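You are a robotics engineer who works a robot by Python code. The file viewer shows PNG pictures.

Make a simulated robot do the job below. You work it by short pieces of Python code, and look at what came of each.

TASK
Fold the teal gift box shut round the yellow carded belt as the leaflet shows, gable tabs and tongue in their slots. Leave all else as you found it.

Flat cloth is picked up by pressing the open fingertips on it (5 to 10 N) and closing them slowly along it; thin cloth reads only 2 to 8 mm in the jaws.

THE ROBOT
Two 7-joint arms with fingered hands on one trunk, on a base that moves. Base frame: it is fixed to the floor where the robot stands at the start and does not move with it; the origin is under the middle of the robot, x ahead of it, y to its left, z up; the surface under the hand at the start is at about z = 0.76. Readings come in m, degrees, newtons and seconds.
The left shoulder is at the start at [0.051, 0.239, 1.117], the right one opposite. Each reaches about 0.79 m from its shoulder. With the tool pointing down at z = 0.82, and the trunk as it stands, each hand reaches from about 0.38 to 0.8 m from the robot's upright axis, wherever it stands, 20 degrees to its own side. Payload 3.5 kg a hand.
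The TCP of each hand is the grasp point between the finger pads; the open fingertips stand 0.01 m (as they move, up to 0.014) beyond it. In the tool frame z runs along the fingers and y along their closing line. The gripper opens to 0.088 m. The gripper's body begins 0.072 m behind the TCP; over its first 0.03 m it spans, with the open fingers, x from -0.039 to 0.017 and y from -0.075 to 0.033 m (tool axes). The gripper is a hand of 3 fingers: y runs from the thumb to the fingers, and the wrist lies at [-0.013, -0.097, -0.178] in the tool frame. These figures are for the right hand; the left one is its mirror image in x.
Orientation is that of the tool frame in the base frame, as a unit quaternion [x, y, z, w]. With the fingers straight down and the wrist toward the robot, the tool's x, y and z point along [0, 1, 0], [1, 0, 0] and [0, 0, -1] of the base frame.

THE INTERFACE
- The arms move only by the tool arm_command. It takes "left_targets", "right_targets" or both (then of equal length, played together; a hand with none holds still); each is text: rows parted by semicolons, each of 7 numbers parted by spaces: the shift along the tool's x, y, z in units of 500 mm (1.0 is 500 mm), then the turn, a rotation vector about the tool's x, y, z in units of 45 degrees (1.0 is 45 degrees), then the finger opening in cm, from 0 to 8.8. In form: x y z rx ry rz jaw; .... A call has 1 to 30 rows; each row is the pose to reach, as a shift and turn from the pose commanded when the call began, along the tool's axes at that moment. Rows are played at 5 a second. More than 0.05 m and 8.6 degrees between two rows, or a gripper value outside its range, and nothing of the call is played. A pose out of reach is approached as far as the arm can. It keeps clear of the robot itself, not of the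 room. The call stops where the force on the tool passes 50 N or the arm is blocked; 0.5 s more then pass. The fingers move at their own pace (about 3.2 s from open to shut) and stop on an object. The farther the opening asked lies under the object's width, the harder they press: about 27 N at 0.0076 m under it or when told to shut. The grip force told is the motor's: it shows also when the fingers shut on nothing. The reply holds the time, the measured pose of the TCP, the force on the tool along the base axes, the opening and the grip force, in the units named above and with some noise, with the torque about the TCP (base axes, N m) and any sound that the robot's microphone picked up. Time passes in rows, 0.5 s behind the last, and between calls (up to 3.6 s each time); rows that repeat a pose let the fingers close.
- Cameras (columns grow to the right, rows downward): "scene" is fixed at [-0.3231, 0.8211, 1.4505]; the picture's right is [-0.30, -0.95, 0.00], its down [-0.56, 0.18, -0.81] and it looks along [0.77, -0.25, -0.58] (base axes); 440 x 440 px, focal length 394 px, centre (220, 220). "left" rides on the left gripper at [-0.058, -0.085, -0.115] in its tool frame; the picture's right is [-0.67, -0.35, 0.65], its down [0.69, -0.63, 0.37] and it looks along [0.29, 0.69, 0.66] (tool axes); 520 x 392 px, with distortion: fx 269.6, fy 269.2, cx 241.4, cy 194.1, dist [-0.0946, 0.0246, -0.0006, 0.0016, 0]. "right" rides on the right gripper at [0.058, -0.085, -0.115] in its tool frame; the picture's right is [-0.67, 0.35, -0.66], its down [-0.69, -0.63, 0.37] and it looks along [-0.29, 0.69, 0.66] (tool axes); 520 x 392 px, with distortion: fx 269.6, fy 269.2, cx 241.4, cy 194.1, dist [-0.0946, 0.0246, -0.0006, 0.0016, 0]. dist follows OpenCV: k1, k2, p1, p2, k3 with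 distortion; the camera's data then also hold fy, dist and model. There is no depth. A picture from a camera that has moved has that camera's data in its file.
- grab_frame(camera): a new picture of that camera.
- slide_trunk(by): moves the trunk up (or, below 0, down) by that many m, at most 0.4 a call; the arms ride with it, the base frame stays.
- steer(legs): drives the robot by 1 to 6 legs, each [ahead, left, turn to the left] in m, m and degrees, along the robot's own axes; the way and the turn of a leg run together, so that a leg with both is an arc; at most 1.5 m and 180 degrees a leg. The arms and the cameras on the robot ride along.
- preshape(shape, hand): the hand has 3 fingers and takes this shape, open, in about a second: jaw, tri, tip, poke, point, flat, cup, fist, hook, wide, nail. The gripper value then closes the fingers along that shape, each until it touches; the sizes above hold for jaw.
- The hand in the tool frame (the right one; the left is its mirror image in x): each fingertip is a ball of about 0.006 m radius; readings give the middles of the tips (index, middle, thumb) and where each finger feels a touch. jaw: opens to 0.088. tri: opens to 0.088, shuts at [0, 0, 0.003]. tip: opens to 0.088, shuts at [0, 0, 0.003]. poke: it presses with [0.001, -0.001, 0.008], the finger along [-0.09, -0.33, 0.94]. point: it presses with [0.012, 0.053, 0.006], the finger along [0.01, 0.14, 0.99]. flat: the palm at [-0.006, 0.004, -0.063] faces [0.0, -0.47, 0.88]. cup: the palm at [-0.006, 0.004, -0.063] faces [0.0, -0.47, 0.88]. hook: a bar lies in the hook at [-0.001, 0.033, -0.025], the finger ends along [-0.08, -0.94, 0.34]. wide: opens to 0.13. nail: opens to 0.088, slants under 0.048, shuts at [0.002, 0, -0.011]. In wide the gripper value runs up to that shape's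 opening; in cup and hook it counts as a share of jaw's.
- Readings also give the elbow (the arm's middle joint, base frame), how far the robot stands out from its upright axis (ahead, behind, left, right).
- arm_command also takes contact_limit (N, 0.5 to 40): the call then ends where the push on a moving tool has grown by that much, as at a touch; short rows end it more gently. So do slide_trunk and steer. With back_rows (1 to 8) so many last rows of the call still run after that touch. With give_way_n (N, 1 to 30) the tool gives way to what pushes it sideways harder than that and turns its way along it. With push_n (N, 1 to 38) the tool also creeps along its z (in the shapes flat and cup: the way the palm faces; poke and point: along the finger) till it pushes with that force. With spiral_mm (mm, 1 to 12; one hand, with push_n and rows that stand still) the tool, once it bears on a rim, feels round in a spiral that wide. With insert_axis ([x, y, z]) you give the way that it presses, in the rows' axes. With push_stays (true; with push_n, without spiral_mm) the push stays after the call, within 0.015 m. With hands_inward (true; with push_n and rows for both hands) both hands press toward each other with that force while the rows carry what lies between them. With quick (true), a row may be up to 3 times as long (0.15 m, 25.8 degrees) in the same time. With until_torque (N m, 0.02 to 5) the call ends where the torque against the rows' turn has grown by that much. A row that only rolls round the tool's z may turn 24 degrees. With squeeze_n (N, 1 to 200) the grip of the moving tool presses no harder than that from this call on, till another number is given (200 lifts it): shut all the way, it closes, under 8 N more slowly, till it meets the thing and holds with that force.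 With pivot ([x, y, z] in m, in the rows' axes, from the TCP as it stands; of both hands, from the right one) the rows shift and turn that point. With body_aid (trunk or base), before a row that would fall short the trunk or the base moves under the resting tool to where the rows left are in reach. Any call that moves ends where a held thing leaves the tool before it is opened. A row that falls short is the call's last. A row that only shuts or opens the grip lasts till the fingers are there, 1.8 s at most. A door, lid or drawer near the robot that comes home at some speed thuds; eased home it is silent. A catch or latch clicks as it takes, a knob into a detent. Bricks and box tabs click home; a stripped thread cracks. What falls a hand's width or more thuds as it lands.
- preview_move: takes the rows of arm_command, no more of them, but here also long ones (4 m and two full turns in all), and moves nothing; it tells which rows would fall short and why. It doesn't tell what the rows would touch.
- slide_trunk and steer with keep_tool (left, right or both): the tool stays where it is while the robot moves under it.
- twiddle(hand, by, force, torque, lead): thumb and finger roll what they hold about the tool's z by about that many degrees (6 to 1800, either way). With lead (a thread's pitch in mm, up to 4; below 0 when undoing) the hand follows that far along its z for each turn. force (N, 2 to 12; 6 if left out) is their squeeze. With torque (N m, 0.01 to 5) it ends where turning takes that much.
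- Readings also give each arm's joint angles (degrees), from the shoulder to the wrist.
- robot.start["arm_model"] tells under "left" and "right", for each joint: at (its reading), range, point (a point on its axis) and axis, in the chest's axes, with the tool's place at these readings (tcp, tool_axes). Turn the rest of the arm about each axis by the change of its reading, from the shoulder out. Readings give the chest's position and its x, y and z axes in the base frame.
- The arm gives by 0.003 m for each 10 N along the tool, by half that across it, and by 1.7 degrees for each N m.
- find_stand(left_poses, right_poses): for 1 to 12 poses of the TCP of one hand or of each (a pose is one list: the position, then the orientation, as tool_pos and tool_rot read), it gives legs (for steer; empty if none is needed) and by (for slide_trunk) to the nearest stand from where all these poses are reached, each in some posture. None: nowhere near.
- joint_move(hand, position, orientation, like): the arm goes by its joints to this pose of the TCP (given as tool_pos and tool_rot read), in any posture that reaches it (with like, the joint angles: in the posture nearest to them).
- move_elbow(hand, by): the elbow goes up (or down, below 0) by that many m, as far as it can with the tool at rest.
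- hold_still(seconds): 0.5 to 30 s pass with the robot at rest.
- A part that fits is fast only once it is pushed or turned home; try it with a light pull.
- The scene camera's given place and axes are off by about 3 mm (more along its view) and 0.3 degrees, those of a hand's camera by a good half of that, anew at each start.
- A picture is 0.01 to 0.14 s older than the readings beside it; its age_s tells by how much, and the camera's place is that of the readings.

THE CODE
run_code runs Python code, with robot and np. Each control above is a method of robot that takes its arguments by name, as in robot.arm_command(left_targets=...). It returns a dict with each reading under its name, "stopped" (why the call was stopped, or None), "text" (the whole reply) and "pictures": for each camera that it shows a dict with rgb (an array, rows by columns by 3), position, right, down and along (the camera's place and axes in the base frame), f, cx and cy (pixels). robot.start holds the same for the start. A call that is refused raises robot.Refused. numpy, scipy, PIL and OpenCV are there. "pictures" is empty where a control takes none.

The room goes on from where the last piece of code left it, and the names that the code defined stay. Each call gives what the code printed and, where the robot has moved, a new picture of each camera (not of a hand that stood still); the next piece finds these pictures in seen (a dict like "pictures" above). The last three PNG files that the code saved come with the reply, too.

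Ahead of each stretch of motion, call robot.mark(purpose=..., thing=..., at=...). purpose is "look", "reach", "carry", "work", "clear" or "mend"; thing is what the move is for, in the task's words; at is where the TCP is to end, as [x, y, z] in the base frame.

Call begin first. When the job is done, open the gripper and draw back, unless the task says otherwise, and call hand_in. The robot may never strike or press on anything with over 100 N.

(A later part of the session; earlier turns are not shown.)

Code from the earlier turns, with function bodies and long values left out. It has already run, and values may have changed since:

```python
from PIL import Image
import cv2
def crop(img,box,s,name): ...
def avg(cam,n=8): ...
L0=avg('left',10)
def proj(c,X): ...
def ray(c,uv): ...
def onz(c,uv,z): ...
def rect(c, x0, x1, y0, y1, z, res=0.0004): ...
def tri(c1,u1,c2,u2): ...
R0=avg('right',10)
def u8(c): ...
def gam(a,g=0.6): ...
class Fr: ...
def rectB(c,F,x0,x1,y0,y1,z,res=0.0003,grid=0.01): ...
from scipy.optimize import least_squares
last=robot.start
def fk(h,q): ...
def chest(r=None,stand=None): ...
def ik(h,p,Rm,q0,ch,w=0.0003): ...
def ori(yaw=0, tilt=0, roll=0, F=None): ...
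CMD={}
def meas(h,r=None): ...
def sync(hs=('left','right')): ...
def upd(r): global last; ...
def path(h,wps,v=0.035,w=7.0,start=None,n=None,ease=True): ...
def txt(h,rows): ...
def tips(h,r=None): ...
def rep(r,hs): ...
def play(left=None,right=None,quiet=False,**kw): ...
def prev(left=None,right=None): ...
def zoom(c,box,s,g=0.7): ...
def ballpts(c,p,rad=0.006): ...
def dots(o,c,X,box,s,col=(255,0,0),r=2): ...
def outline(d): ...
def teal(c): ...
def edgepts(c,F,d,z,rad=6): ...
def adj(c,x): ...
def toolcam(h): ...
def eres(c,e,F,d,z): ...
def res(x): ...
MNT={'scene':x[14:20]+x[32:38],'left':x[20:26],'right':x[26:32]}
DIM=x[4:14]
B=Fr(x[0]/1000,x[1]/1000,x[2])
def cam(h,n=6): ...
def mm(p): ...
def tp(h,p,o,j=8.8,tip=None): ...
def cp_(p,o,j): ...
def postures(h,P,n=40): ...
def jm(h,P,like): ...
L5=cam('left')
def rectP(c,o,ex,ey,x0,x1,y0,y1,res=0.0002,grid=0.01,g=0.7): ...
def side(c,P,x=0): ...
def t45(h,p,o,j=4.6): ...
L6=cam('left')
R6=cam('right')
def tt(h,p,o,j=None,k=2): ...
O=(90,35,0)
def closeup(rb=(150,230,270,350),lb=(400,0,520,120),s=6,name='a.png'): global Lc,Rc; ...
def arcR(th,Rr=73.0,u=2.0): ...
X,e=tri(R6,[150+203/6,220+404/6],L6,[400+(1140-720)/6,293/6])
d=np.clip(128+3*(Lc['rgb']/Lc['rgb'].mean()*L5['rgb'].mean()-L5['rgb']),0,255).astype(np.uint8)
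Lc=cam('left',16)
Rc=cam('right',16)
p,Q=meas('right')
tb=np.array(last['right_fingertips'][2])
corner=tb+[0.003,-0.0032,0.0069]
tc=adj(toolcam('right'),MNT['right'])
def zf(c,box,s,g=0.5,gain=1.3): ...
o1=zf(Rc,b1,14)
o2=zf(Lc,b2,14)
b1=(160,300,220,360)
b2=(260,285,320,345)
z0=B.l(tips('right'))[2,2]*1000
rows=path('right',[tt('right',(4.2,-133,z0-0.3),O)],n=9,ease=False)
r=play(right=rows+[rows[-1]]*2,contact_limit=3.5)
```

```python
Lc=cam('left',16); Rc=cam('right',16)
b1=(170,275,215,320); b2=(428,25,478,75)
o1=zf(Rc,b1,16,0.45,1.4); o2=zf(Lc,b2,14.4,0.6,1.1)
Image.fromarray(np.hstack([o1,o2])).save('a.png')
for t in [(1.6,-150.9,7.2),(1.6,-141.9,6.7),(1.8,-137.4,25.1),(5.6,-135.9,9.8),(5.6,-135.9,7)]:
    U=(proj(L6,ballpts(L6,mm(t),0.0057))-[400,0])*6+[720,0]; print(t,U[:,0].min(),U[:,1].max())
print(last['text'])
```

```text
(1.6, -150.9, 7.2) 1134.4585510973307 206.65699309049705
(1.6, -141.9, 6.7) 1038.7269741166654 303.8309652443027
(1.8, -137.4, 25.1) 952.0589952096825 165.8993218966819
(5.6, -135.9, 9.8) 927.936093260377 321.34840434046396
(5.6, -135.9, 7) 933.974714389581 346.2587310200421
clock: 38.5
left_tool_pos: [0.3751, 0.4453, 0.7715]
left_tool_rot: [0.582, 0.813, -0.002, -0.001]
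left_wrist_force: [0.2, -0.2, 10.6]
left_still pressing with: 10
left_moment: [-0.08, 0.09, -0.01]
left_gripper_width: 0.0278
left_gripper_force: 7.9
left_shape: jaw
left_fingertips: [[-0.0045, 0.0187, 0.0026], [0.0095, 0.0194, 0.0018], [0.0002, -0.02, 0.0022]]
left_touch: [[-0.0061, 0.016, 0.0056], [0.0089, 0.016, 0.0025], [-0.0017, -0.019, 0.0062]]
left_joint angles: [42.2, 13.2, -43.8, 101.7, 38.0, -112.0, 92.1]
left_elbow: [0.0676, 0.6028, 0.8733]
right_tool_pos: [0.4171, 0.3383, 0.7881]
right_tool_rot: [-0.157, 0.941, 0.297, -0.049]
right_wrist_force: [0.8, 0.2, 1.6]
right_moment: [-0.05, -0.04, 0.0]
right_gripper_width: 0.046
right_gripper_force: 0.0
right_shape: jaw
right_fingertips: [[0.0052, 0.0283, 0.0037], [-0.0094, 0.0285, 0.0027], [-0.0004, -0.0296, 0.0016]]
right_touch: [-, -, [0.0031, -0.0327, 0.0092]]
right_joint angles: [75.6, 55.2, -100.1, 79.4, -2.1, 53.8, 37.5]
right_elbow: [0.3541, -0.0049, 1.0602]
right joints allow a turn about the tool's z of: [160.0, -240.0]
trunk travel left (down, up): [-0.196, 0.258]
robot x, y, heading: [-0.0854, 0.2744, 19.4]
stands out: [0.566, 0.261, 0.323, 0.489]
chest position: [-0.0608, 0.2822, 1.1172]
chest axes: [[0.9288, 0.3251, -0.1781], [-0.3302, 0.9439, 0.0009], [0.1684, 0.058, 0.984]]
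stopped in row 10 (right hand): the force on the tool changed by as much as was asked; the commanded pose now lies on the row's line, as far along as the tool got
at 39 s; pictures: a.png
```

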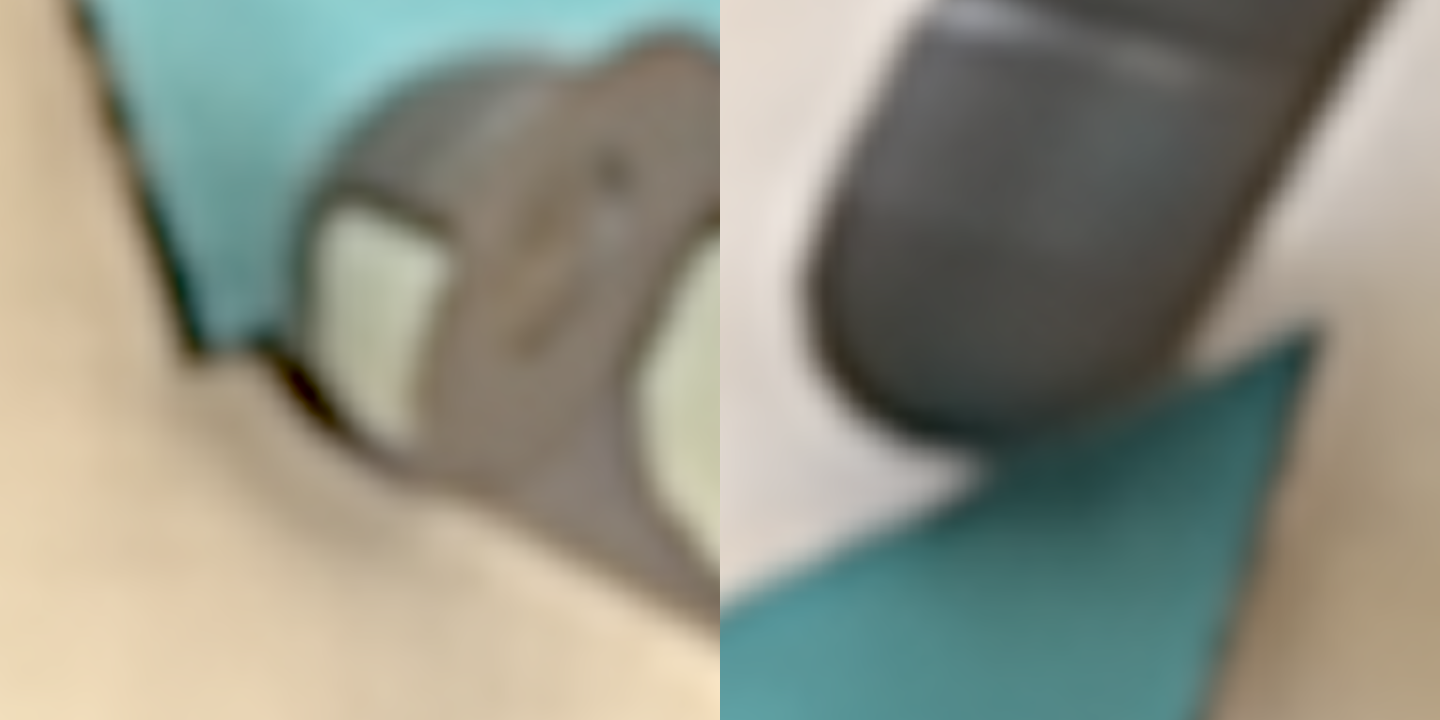

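```python
NR=np.array([0.0031,-0.0031,0.0072])
def nail(h): return np.array(last[h+'_fingertips'][2])+NR*([1,1,1] if h=='right' else [-1,1,1])
p,Q=CMD['right']; nl=nail('right'); c0=B.l(p+Q@nl)*1000; print(c0)
def gR(th,pre=1.5):
    t=np.radians(th); u=c0[0]-0.866*pre; Rr=-65.5-(c0[1]+0.5*pre)
    return tp('right',(u,-65.5-Rr*np.cos(t),c0[2]+Rr*np.sin(t)),(90,35-0.7*th,0),4.6,nl)
rows=[gR(0,1.0)]+[gR(t) for t in (0.7,2,4,7,10,13,15,16)]
robot.mark(purpose='work',thing='right gable of the teal gift box',at=rows[-1][0].tolist())
r=play(right=rows)
print(r['right_fingertips'])
closeup()
```

```text
[   2.549  -134.356     2.1237]
t 40.7 stopped: None
  right tcp [   5.5 -104.3   41.9] F [ 1.9 -1.1  0.2] w 0.0455 g 0.1 tips [[0.2, -76.9, 49.8], [14.8, -77.1, 50.9], [6.0, -130.8, 28.6]]
   > left_still pressing with: 10
   > left_touch: [[-0.0062, 0.0172, 0.0047], [0.0086, 0.015, 0.0024], [-0.0008, -0.0181, 0.0053]]
   > right_touch: [-, -, [0.0038, -0.0342, 0.0077]]
   > right joints allow a turn about the tool's z of: [140.0, -250.0]
[[0.0052, 0.0283, 0.0037], [-0.0094, 0.0285, 0.0027], [-0.0004, -0.0296, 0.0016]]
at 41 s; pictures: scene, right, a.png
```

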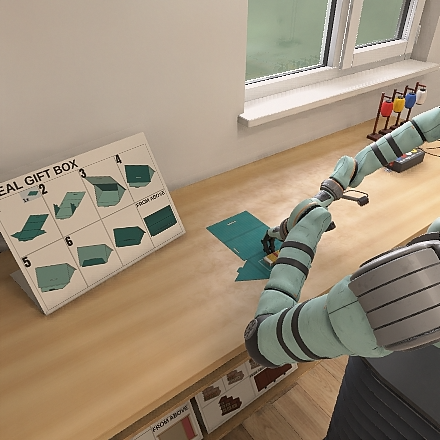

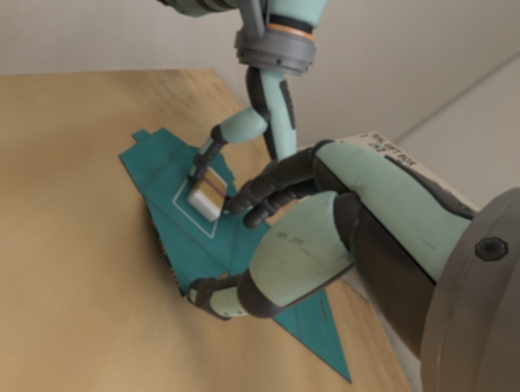

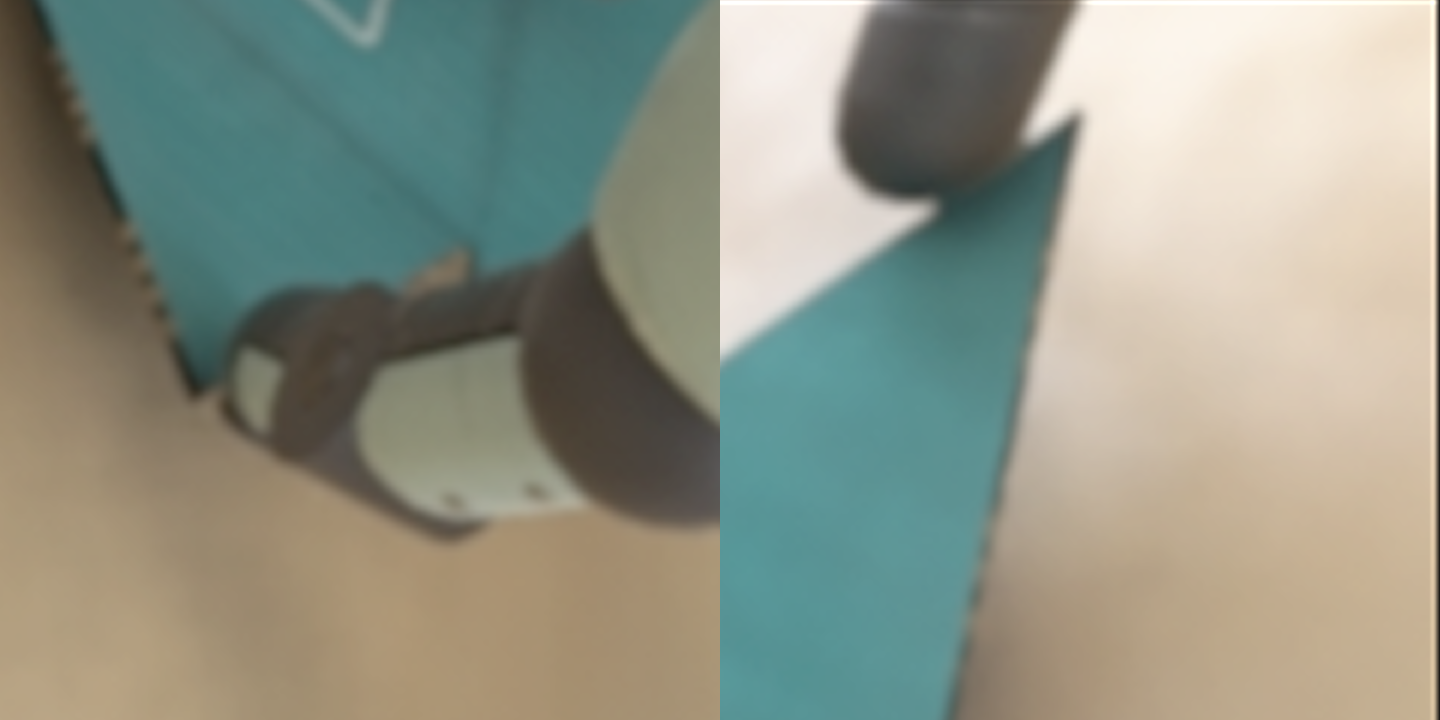

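```python
rows=[gR(t) for t in (18,22,27,32,37,42,46,48)]
robot.mark(purpose='work',thing='right gable of the teal gift box',at=rows[-1][0].tolist())
r=play(right=rows)
print(r['right_fingertips'])
# 3D wire model of the box (mm, box frame); angles: left gable, right gable, back, lid, flap, tongue
HB=45.5; HG=65.7; ZC=0.7
def model(a):
    gl,gr,bk,ld,fl,tg=np.radians(a); M={}
    g2=np.array([(43,0),(27,28.2),(32.5,34.5),(24.3,48.7),(15.5,47.5),(0,75.2),(-43,0)])
    for n,s,t in (('gl',1,gl),('gr',-1,gr)): M[n]=np.array([(u,s*(HG+r_*np.cos(t)),ZC+r_*np.sin(t)) for u,r_ in g2])
    def pan(o,t,s,pts): return np.array([(o[0]+s*r_*np.cos(t),v,o[1]+r_*np.sin(t)) for r_,v in pts])
    def rc(r0,r1,v0,v1): return [(r0,v0),(r1,v0),(r1,v1),(r0,v1),(r0,v0)]
    M['bk']=pan((HB,ZC),bk,1,rc(0,90,-75.3,75.3)); M['sl']=pan((HB,ZC),bk,1,rc(31,57.5,63.6,67.8)); M['sr']=pan((HB,ZC),bk,1,rc(31,57.5,-63.6,-67.8))
    o=(HB+90*np.cos(bk),ZC+90*np.sin(bk))
    M['ld']=pan(o,bk+ld,1,rc(0,86.7,-75.3,75.3)); M['st']=pan(o,bk+ld,1,rc(58.5,65.5,-16.5,16.5))
    M['fl']=pan((-HB,ZC),fl,-1,[(0,-65.7),(29.3,-49.5),(29.3,49.5),(0,65.7)])
    o=(-HB-29.3*np.cos(fl),ZC+29.3*np.sin(fl))
    M['tg']=pan(o,fl+tg,-1,[(0,-14.3),(8.5,-11.7),(8.5,11.7),(0,14.3)])
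    M['ba']=np.array([(HB,HG,ZC),(HB,-HG,ZC),(-HB,-HG,ZC),(-HB,HG,ZC),(HB,HG,ZC)])
    return M
def dens(Pn,st=3.0):
    return np.concatenate([p+(q-p)*np.linspace(0,1,max(2,int(np.linalg.norm(q-p)/st)+1))[:,None] for p,q in zip(Pn[:-1],Pn[1:])])
def over(c,a,box=None,s=2,keys=None,F=None,g=0.7):
    box=box or (0,0,c['rgb'].shape[1],c['rgb'].shape[0]); o=zoom(c,box,s,g)
    for k,Pn in model(a).items():
        if keys and k not in keys: continue
        X=(F or B).w(dens(Pn)/1000); d=X-c['position']; X=X[d@c['along']/np.linalg.norm(d,axis=1)>0.5]
        if len(X): dots(o,c,X,box,s,r=1)
    return o
Lc=cam('left'); Rc=cam('right')
Image.fromarray(np.hstack([over(Lc,[0,49,0,0,0,0],(260,0,520,330),3),over(Rc,[0,49,0,0,0,0],(80,60,340,390),3)])).save('a.png')
```

```text
t 42.5 stopped: None
  right tcp [  4.1 -79.2  61.8] F [ 0.9 -2.2  2.1] w 0.045 g 0.0 tips [[-1.1, -50.8, 58.8], [13.5, -50.7, 59.8], [4.4, -108.8, 59.5]]
   > left_still pressing with: 10
   > left_touch: [[-0.006, 0.0166, 0.0052], [0.0096, 0.0152, 0.0022], [-0.0008, -0.0178, 0.0048]]
   > right_touch: [-, -, [0.0037, -0.0332, 0.0073]]
   > right joints allow a turn about the tool's z of: [70.0, -190.0]
[[0.0052, 0.0283, 0.0037], [-0.0094, 0.0285, 0.0027], [-0.0004, -0.0296, 0.0016]]
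at 43 s; pictures: scene, right, a.png
```

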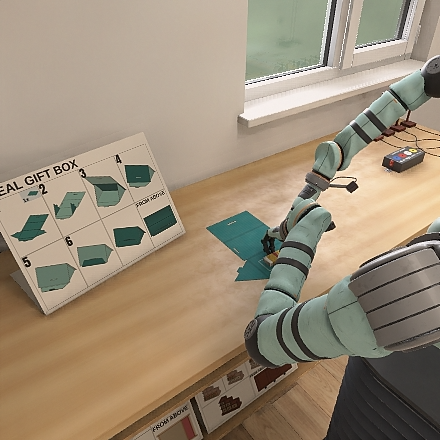

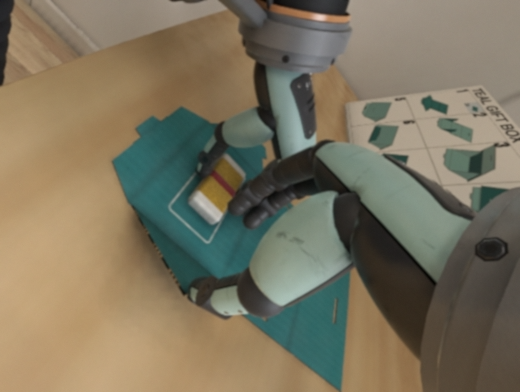

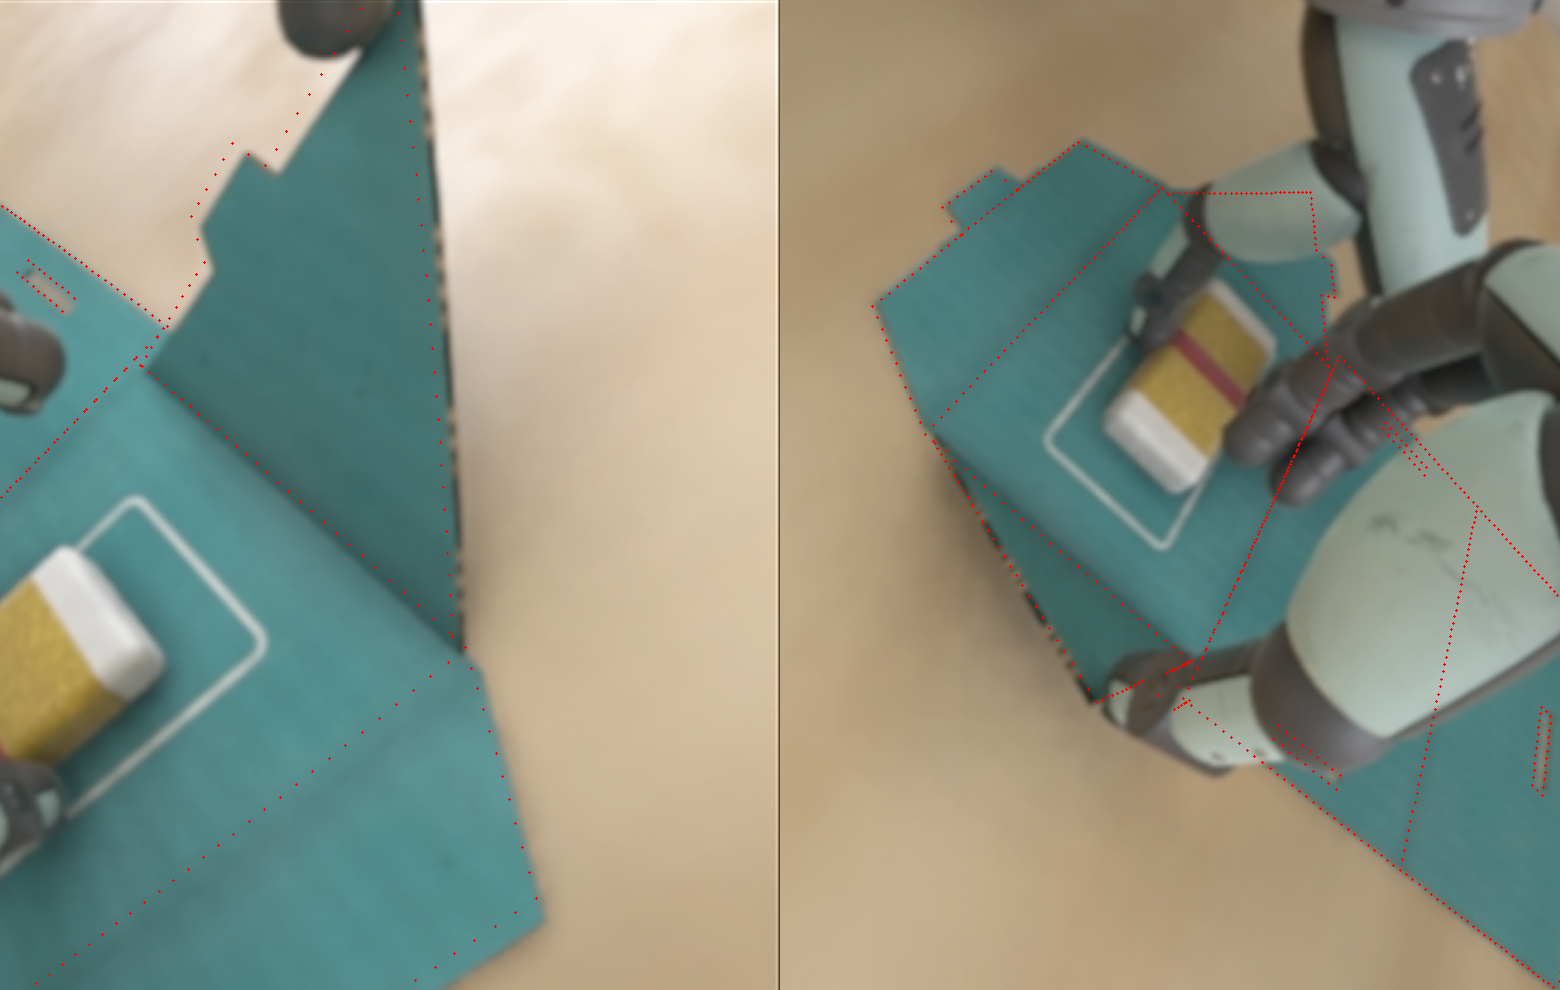

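```python
rows=path('right',[tt('right',(11,-113,64),(90,3,0)),tt('right',(10,-135,72),(90,22,0),3.5),cp_((0,-150,72),(90,40,0),0.0)],v=0.015,w=5)
robot.mark(purpose='reach',thing='right gable of the teal gift box',at=rows[-1][0].tolist())
r=play(right=rows,squeeze_n=10)
print(r['right_fingertips'])
Lc=cam('left'); Rc=cam('right')
Image.fromarray(np.hstack([over(Lc,[0,30,0,0,0,0],(260,0,520,330),3),over(Rc,[0,30,0,0,0,0],(80,60,340,390),3)])).save('a.png')
```

```text
t 45.2 stopped: None
  right tcp [  -1.1 -150.4   70.4] F [-0.5 -0.3 -0.6] w 0.0 g 2.1 tips [[-6.6, -144.8, 69.9], [8.5, -144.6, 72.3], [-1.8, -153.8, 63.7]]
   > left_still pressing with: 10
   > left_touch: [[-0.0062, 0.0171, 0.005], [0.0094, 0.0149, 0.0021], [-0.001, -0.0168, 0.0048]]
   > right joints allow a turn about the tool's z of: [160.0, -360.0]
[[0.0055, 0.004, 0.004], [-0.0096, 0.0057, 0.0023], [0.0007, -0.0069, 0.0029]]
at 45 s; pictures: scene, right, a.png
```

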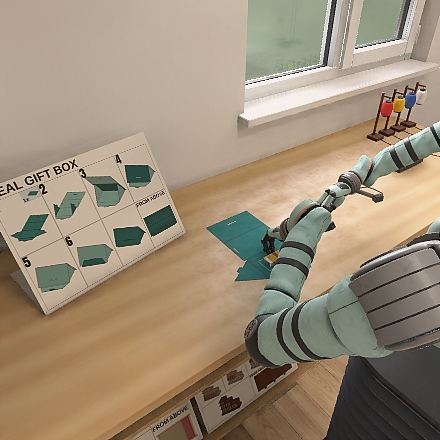

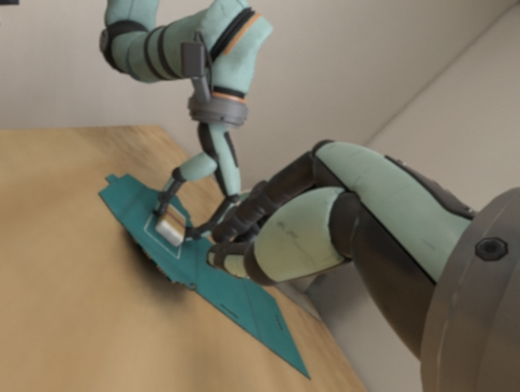

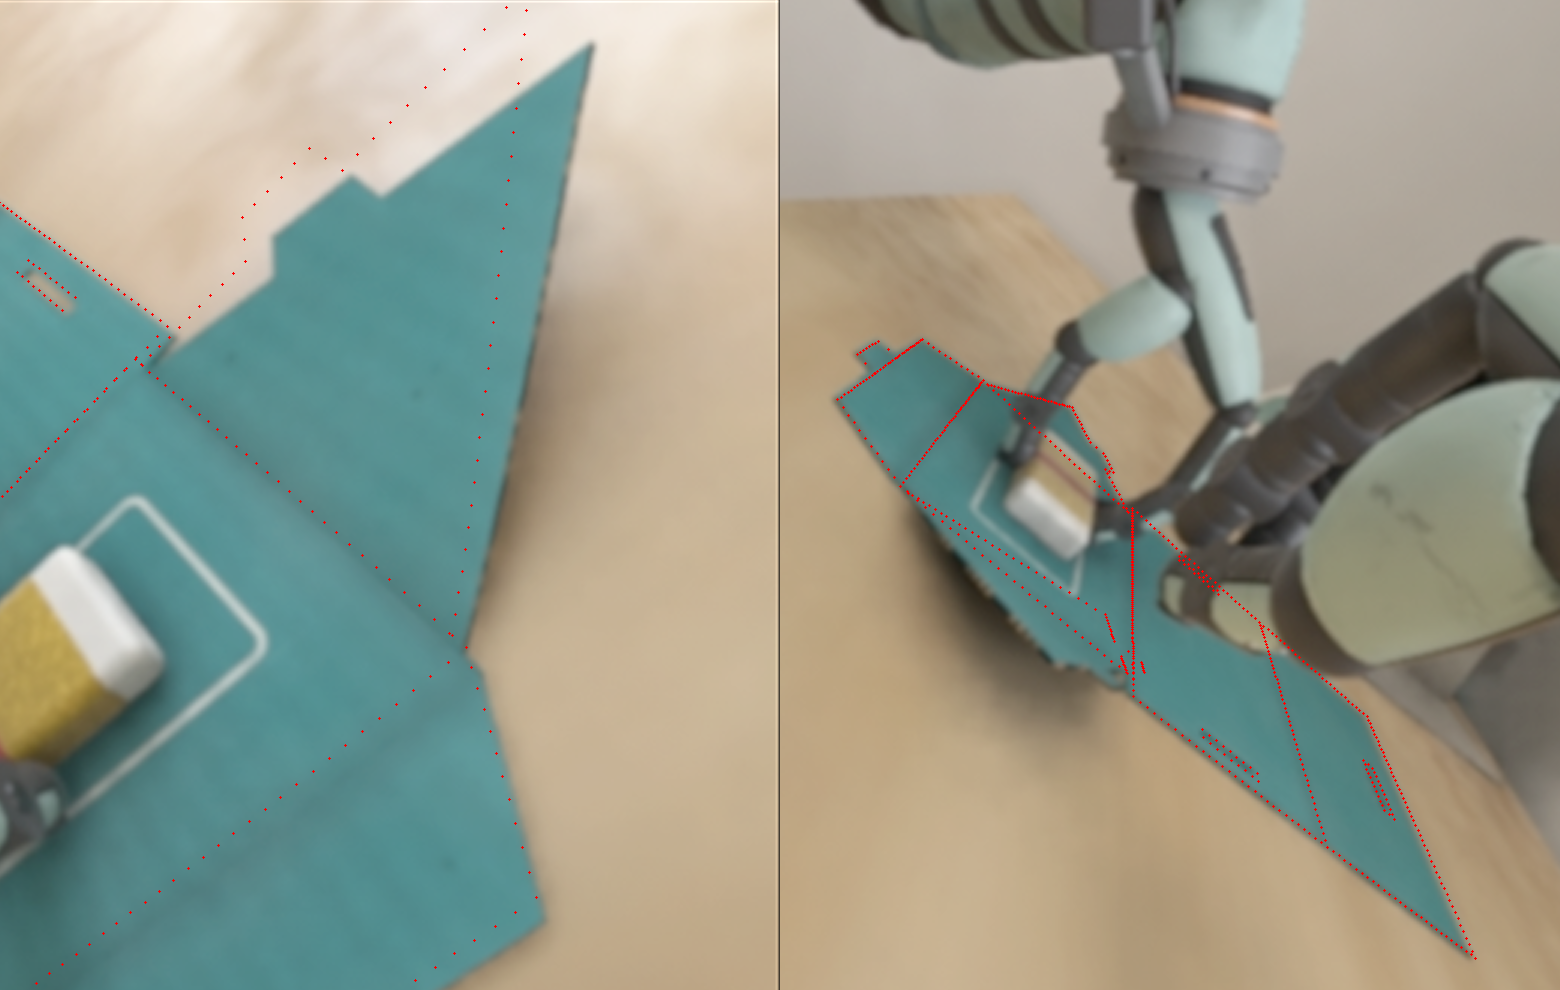

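```python
def refine(c,e,F=None,z=0.001):
    F=F or B
    s=least_squares(lambda x:np.r_[eres(adj(c,x),e,F,DIM,z)/0.6,x/[2,2,2,.2,.2,.2]],np.zeros(6),loss='soft_l1')
    return adj(c,s.x),s.x
LF,xx=refine(L6,edgepts(L6,B,DIM,0.001,7)); print(xx)
def ang_from(c,uv,key,idx,ai,a0,F=None):
    def f(t):
        a=list(a0); a[ai]=t[0]; return proj(c,(F or B).w(model(a)[key][idx]/1000))-uv
    s=least_squares(f,[a0[ai]]); return s.x[0],s.fun
print(ang_from(LF,np.array([260+594/3,42/3]),'gr',5,1,[0,20,0,0,0,0]))
O=(90,40,0)
rows=path('right',[cp_((-0.7,-154,40),O,0),cp_((-0.7,-150,17),O,0)],v=0.015)
robot.mark(purpose='reach',thing='right gable of the teal gift box',at=rows[-1][0].tolist())
r=play(right=rows)
Lc=cam('left'); Rc=cam('right'); Sc=cam('scene')
def wr(c,d): return {**c,'rgb':d['rgb']}
Image.fromarray(np.hstack([over(wr(LF,Lc),[0,16,0,0,0,0],(260,0,520,330),3),over(Rc,[0,16,0,0,0,0],(80,60,340,390),3)])).save('a.png')
Image.fromarray(np.hstack([side(wr(LF,Lc),meas('right'),0.005),side(Rc,meas('right'),0.008)])).save('b.png')
```

```text
[ 0.2804  0.2653 -0.0978  0.1871  0.0276 -0.0411]
(np.float64(18.790770585623665), array([-1.4481,  1.0771]))
t 46.9 stopped: None
  right tcp [  -0.5 -149.6   15.2] F [-0.2  0.3 -0.5] w 0.0 g 2.9 tips [[-5.7, -147.5, 12.6], [8.8, -145.6, 14.8], [0.5, -152.9, 10.0]]
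   > left_still pressing with: 10
   > left_touch: [[-0.0056, 0.0172, 0.005], [0.0088, 0.0145, 0.0018], [-0.0013, -0.0176, 0.0053]]
   > right joints allow a turn about the tool's z of: [160.0, -240.0]
at 47 s; pictures: scene, right, a.png, b.png
```

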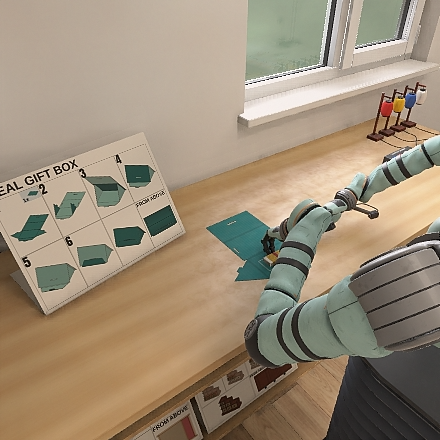

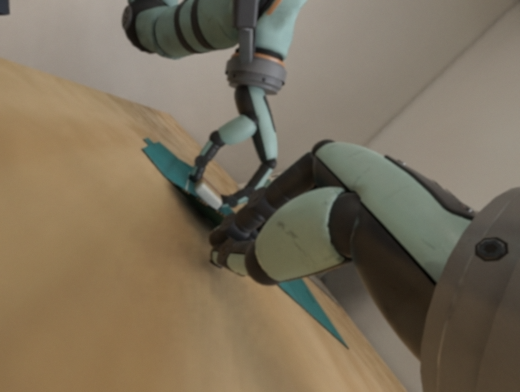

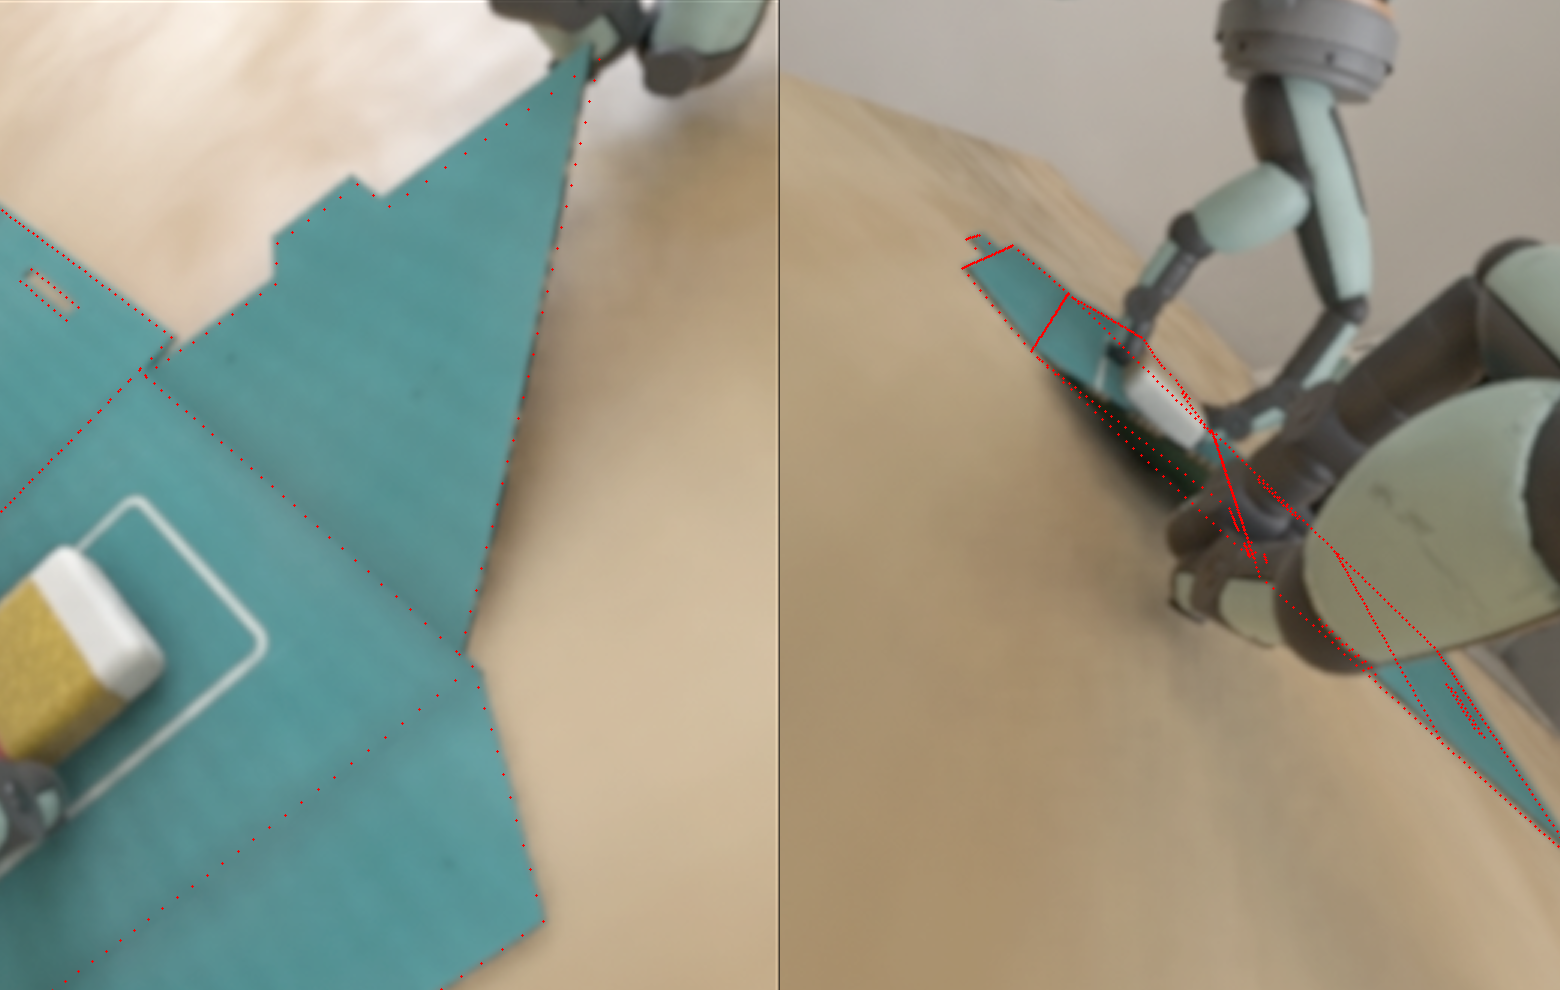

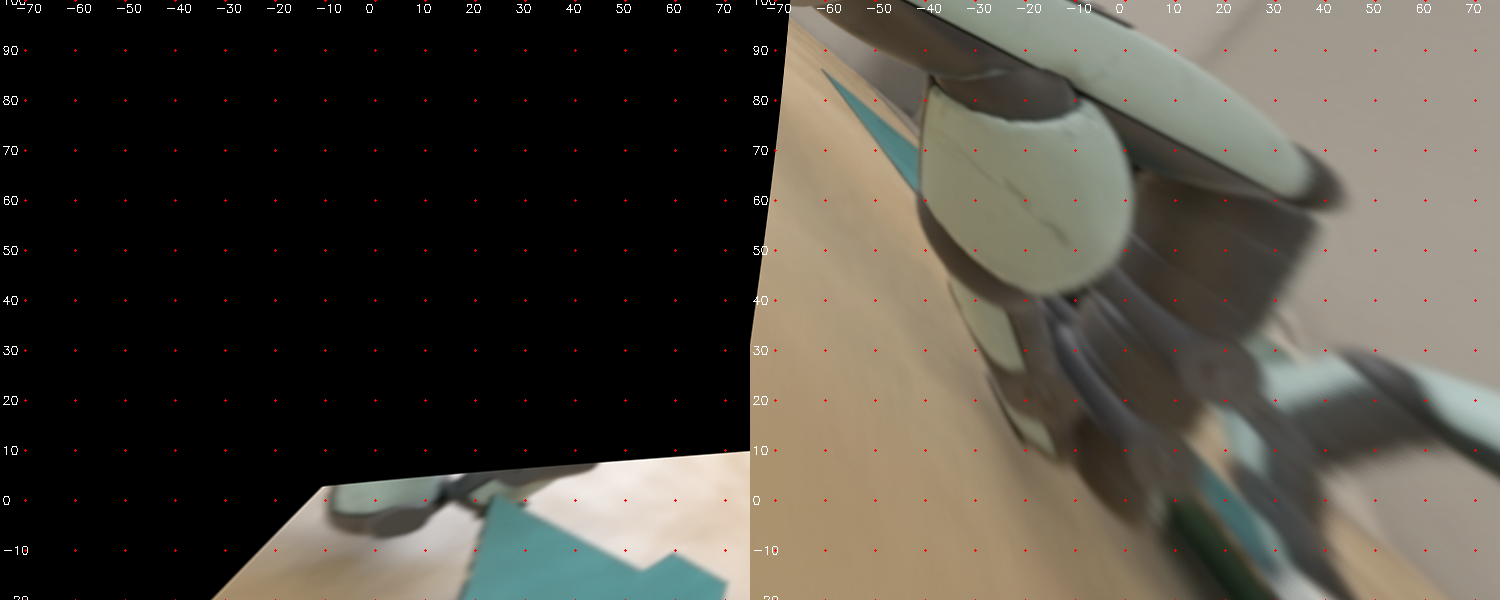

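```python
def beakG(th,s=-1,u=-1.2):
    # TCP pose of the shut hand that holds a gable (s=-1 right, +1 left) at angle th
    t=np.radians(th)
    a=np.array([HG+75.2*np.cos(t)+4.5, ZC+75.2*np.sin(t)-8])
    b=np.array([HG+58*np.cos(t)+6.2*np.sin(t)+3.3, ZC+58*np.sin(t)-6.2*np.cos(t)+1.0])
    k=np.clip((th-50)/40,0,1); q=a*(1-k)+b*k
    return cp_((u,s*q[0],q[1]),(-90*s,40+10*np.clip((th-20)/50,0,1),0),0)
rows=path('right',[beakG(t) for t in (19,24,30,40,50,60,70,80,90,100,110,118)],v=0.005)
robot.mark(purpose='work',thing='right gable of the teal gift box',at=rows[-1][0].tolist())
print(len(rows))
r=play(right=rows,contact_limit=7)
Lc=cam('left'); Rc=cam('right')
A=[0,118,0,0,0,0]
Image.fromarray(np.hstack([over(wr(LF,Lc),A,(180,0,440,330),3),over(Rc,A,(80,60,340,390),3)])).save('a.png')
```

```text
27
t 52.6 stopped: None
  right tcp [ -0.6 -47.3  56. ] F [-0.5 -0.5  0.8] w 0.0 g 2.5 tips [[-7.0, -45.0, 53.6], [8.7, -43.2, 56.2], [1.4, -50.7, 50.3]]
   > left_still pressing with: 10
   > left_touch: [[-0.0057, 0.0171, 0.0055], [0.0094, 0.0151, 0.0022], [-0.001, -0.0182, 0.0054]]
   > right joints allow a turn about the tool's z of: [160.0, -230.0]
at 53 s; pictures: scene, right, a.png
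```

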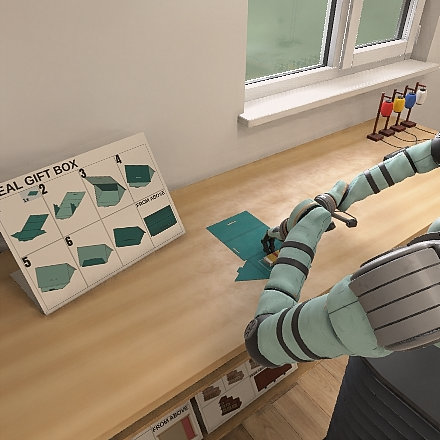

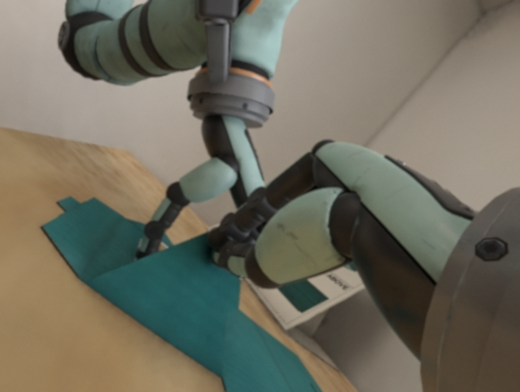

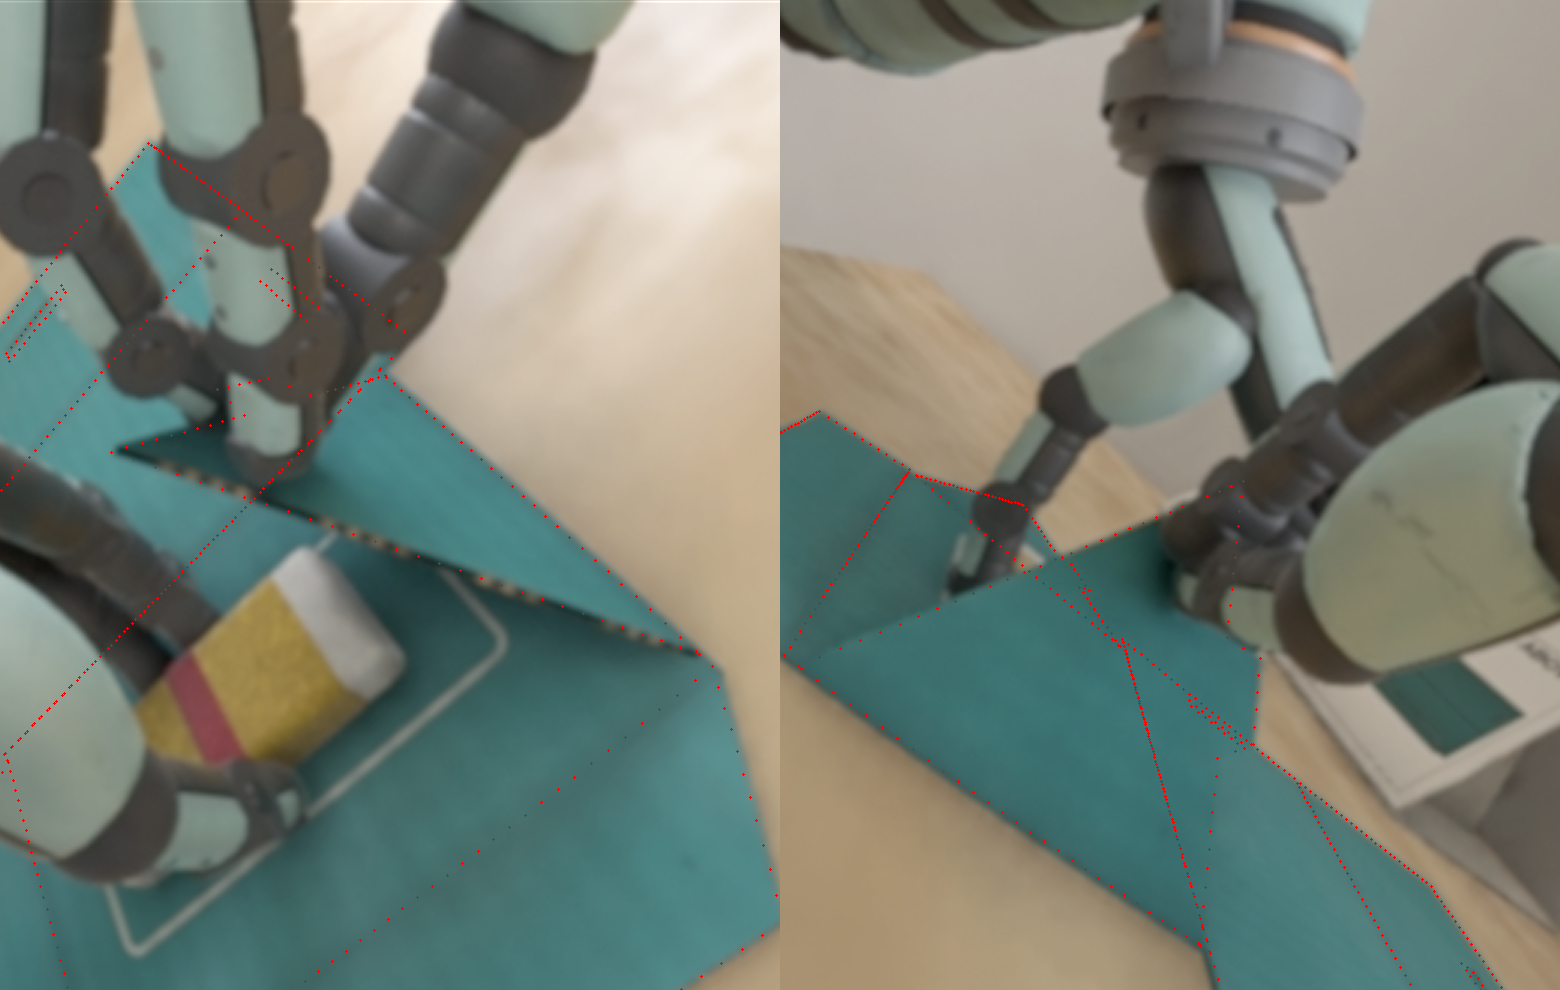

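```python
print(ang_from(LF,np.array([180+115/3,450/3]),'gr',5,1,[0,118,0,0,0,0]))
rows=path('right',[beakG(t) for t in (105,90,78)],v=0.01)
robot.mark(purpose='clear',thing='right gable of the teal gift box',at=rows[-1][0].tolist())
r=play(right=rows)
Lc=cam('left'); Rc=cam('right')
A=[0,90,0,0,0,0]
Image.fromarray(np.hstack([over(wr(LF,Lc),A,(240,0,435,248),4),over(Rc,A,(80,60,340,390.7),3)])).save('a.png')
```

```text
(np.float64(117.69678568255299), array([-1.2508, -0.35  ]))
t 54.0 stopped: None
  right tcp [ -1.4 -86.9  58.9] F [0.3 0.1 0.6] w 0.0 g 2.8 tips [[-7.8, -84.6, 56.5], [7.9, -82.9, 59.1], [0.6, -90.3, 53.2]]
   > left_still pressing with: 10
   > left_touch: [[-0.0055, 0.0173, 0.0051], [0.0093, 0.0158, 0.0017], [-0.0011, -0.0182, 0.0052]]
   > right joints allow a turn about the tool's z of: [60.0, -240.0]
at 54 s; pictures: scene, right, a.png
```

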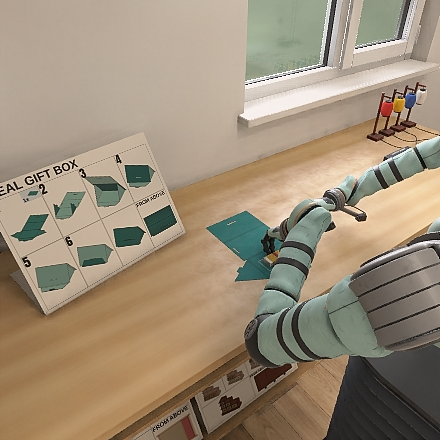

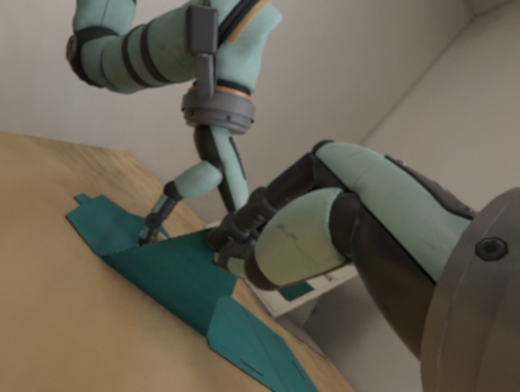

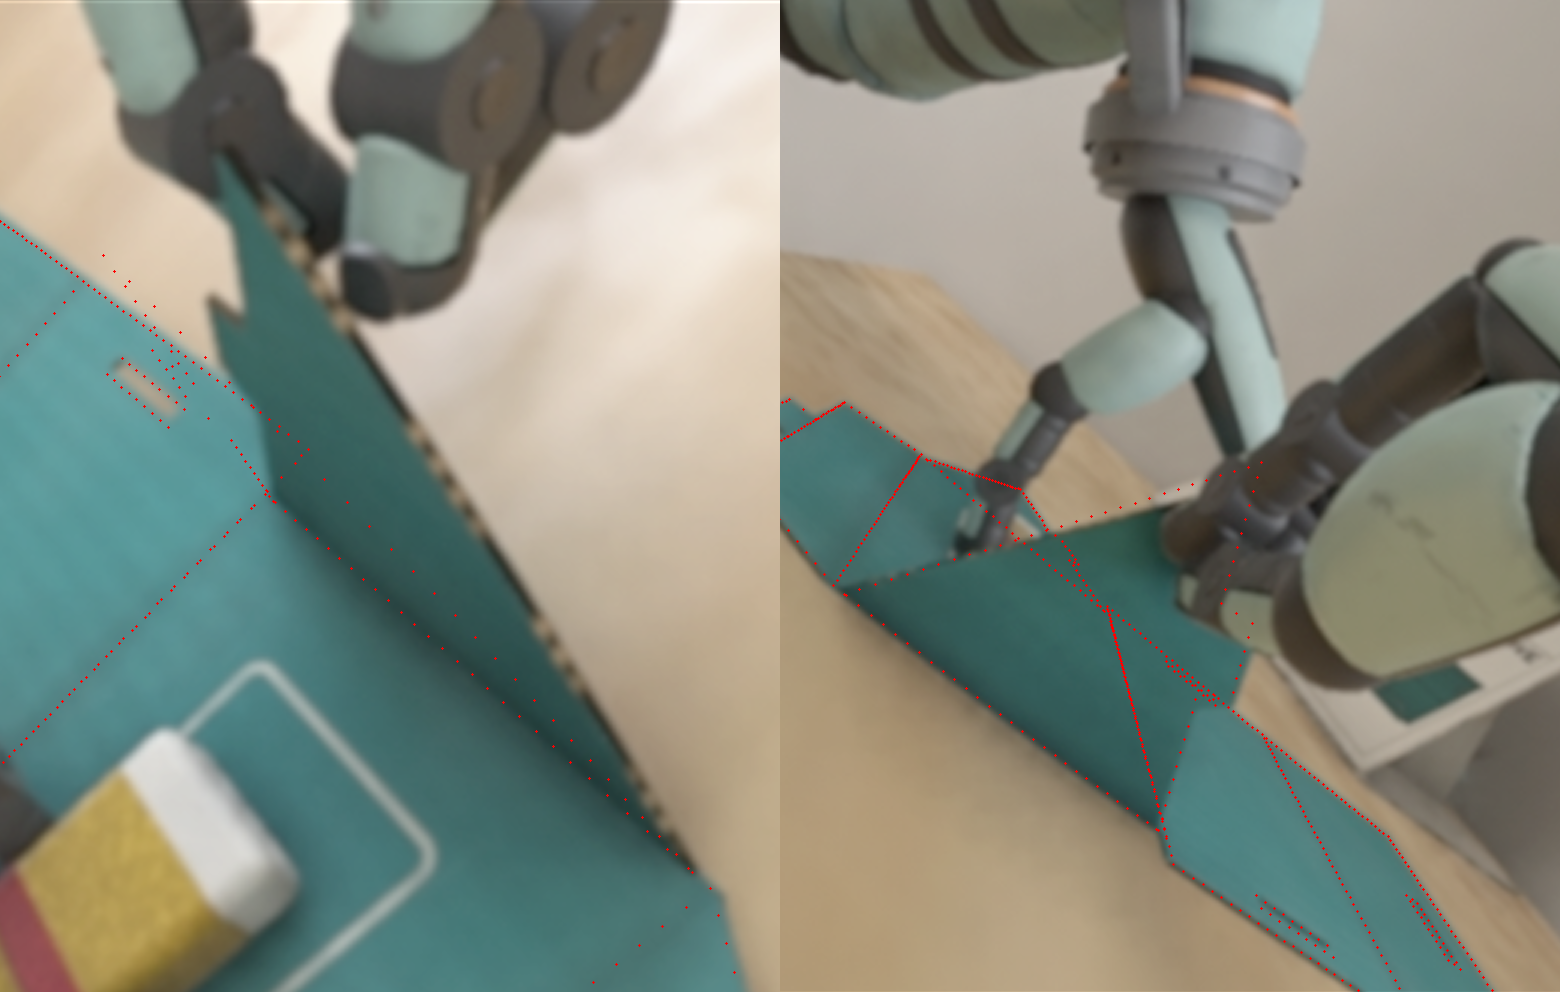

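```python
print(ang_from(LF,np.array([240+222/4,148/4]),'gr',5,1,[0,80,0,0,0,0]))
rows=path('right',[beakG(t) for t in (70,62)],n=4)
r=play(right=rows)
Lc=cam('left'); Rc=cam('right')
A=[0,70,0,0,0,0]
Image.fromarray(np.hstack([over(wr(LF,Lc),A,(240,0,435,248),4),over(Rc,A,(80,60,340,390.7),3)])).save('a.png')
```

```text
(np.float64(80.06888481726722), array([-1.0866, -1.3085]))
t 55.1 stopped: None
  right tcp [   0.1 -104.8   54.2] F [-0.3  0.5  0.3] w 0.0 g 3.1 tips [[-6.3, -102.6, 51.7], [9.4, -100.8, 54.4], [1.9, -107.0, 47.8]]
   > left_still pressing with: 10
   > left_touch: [[-0.006, 0.0174, 0.0051], [0.0086, 0.0149, 0.0018], [-0.0003, -0.0181, 0.0047]]
   > right joints allow a turn about the tool's z of: [60.0, -240.0]
at 55 s; pictures: scene, right, a.png
```

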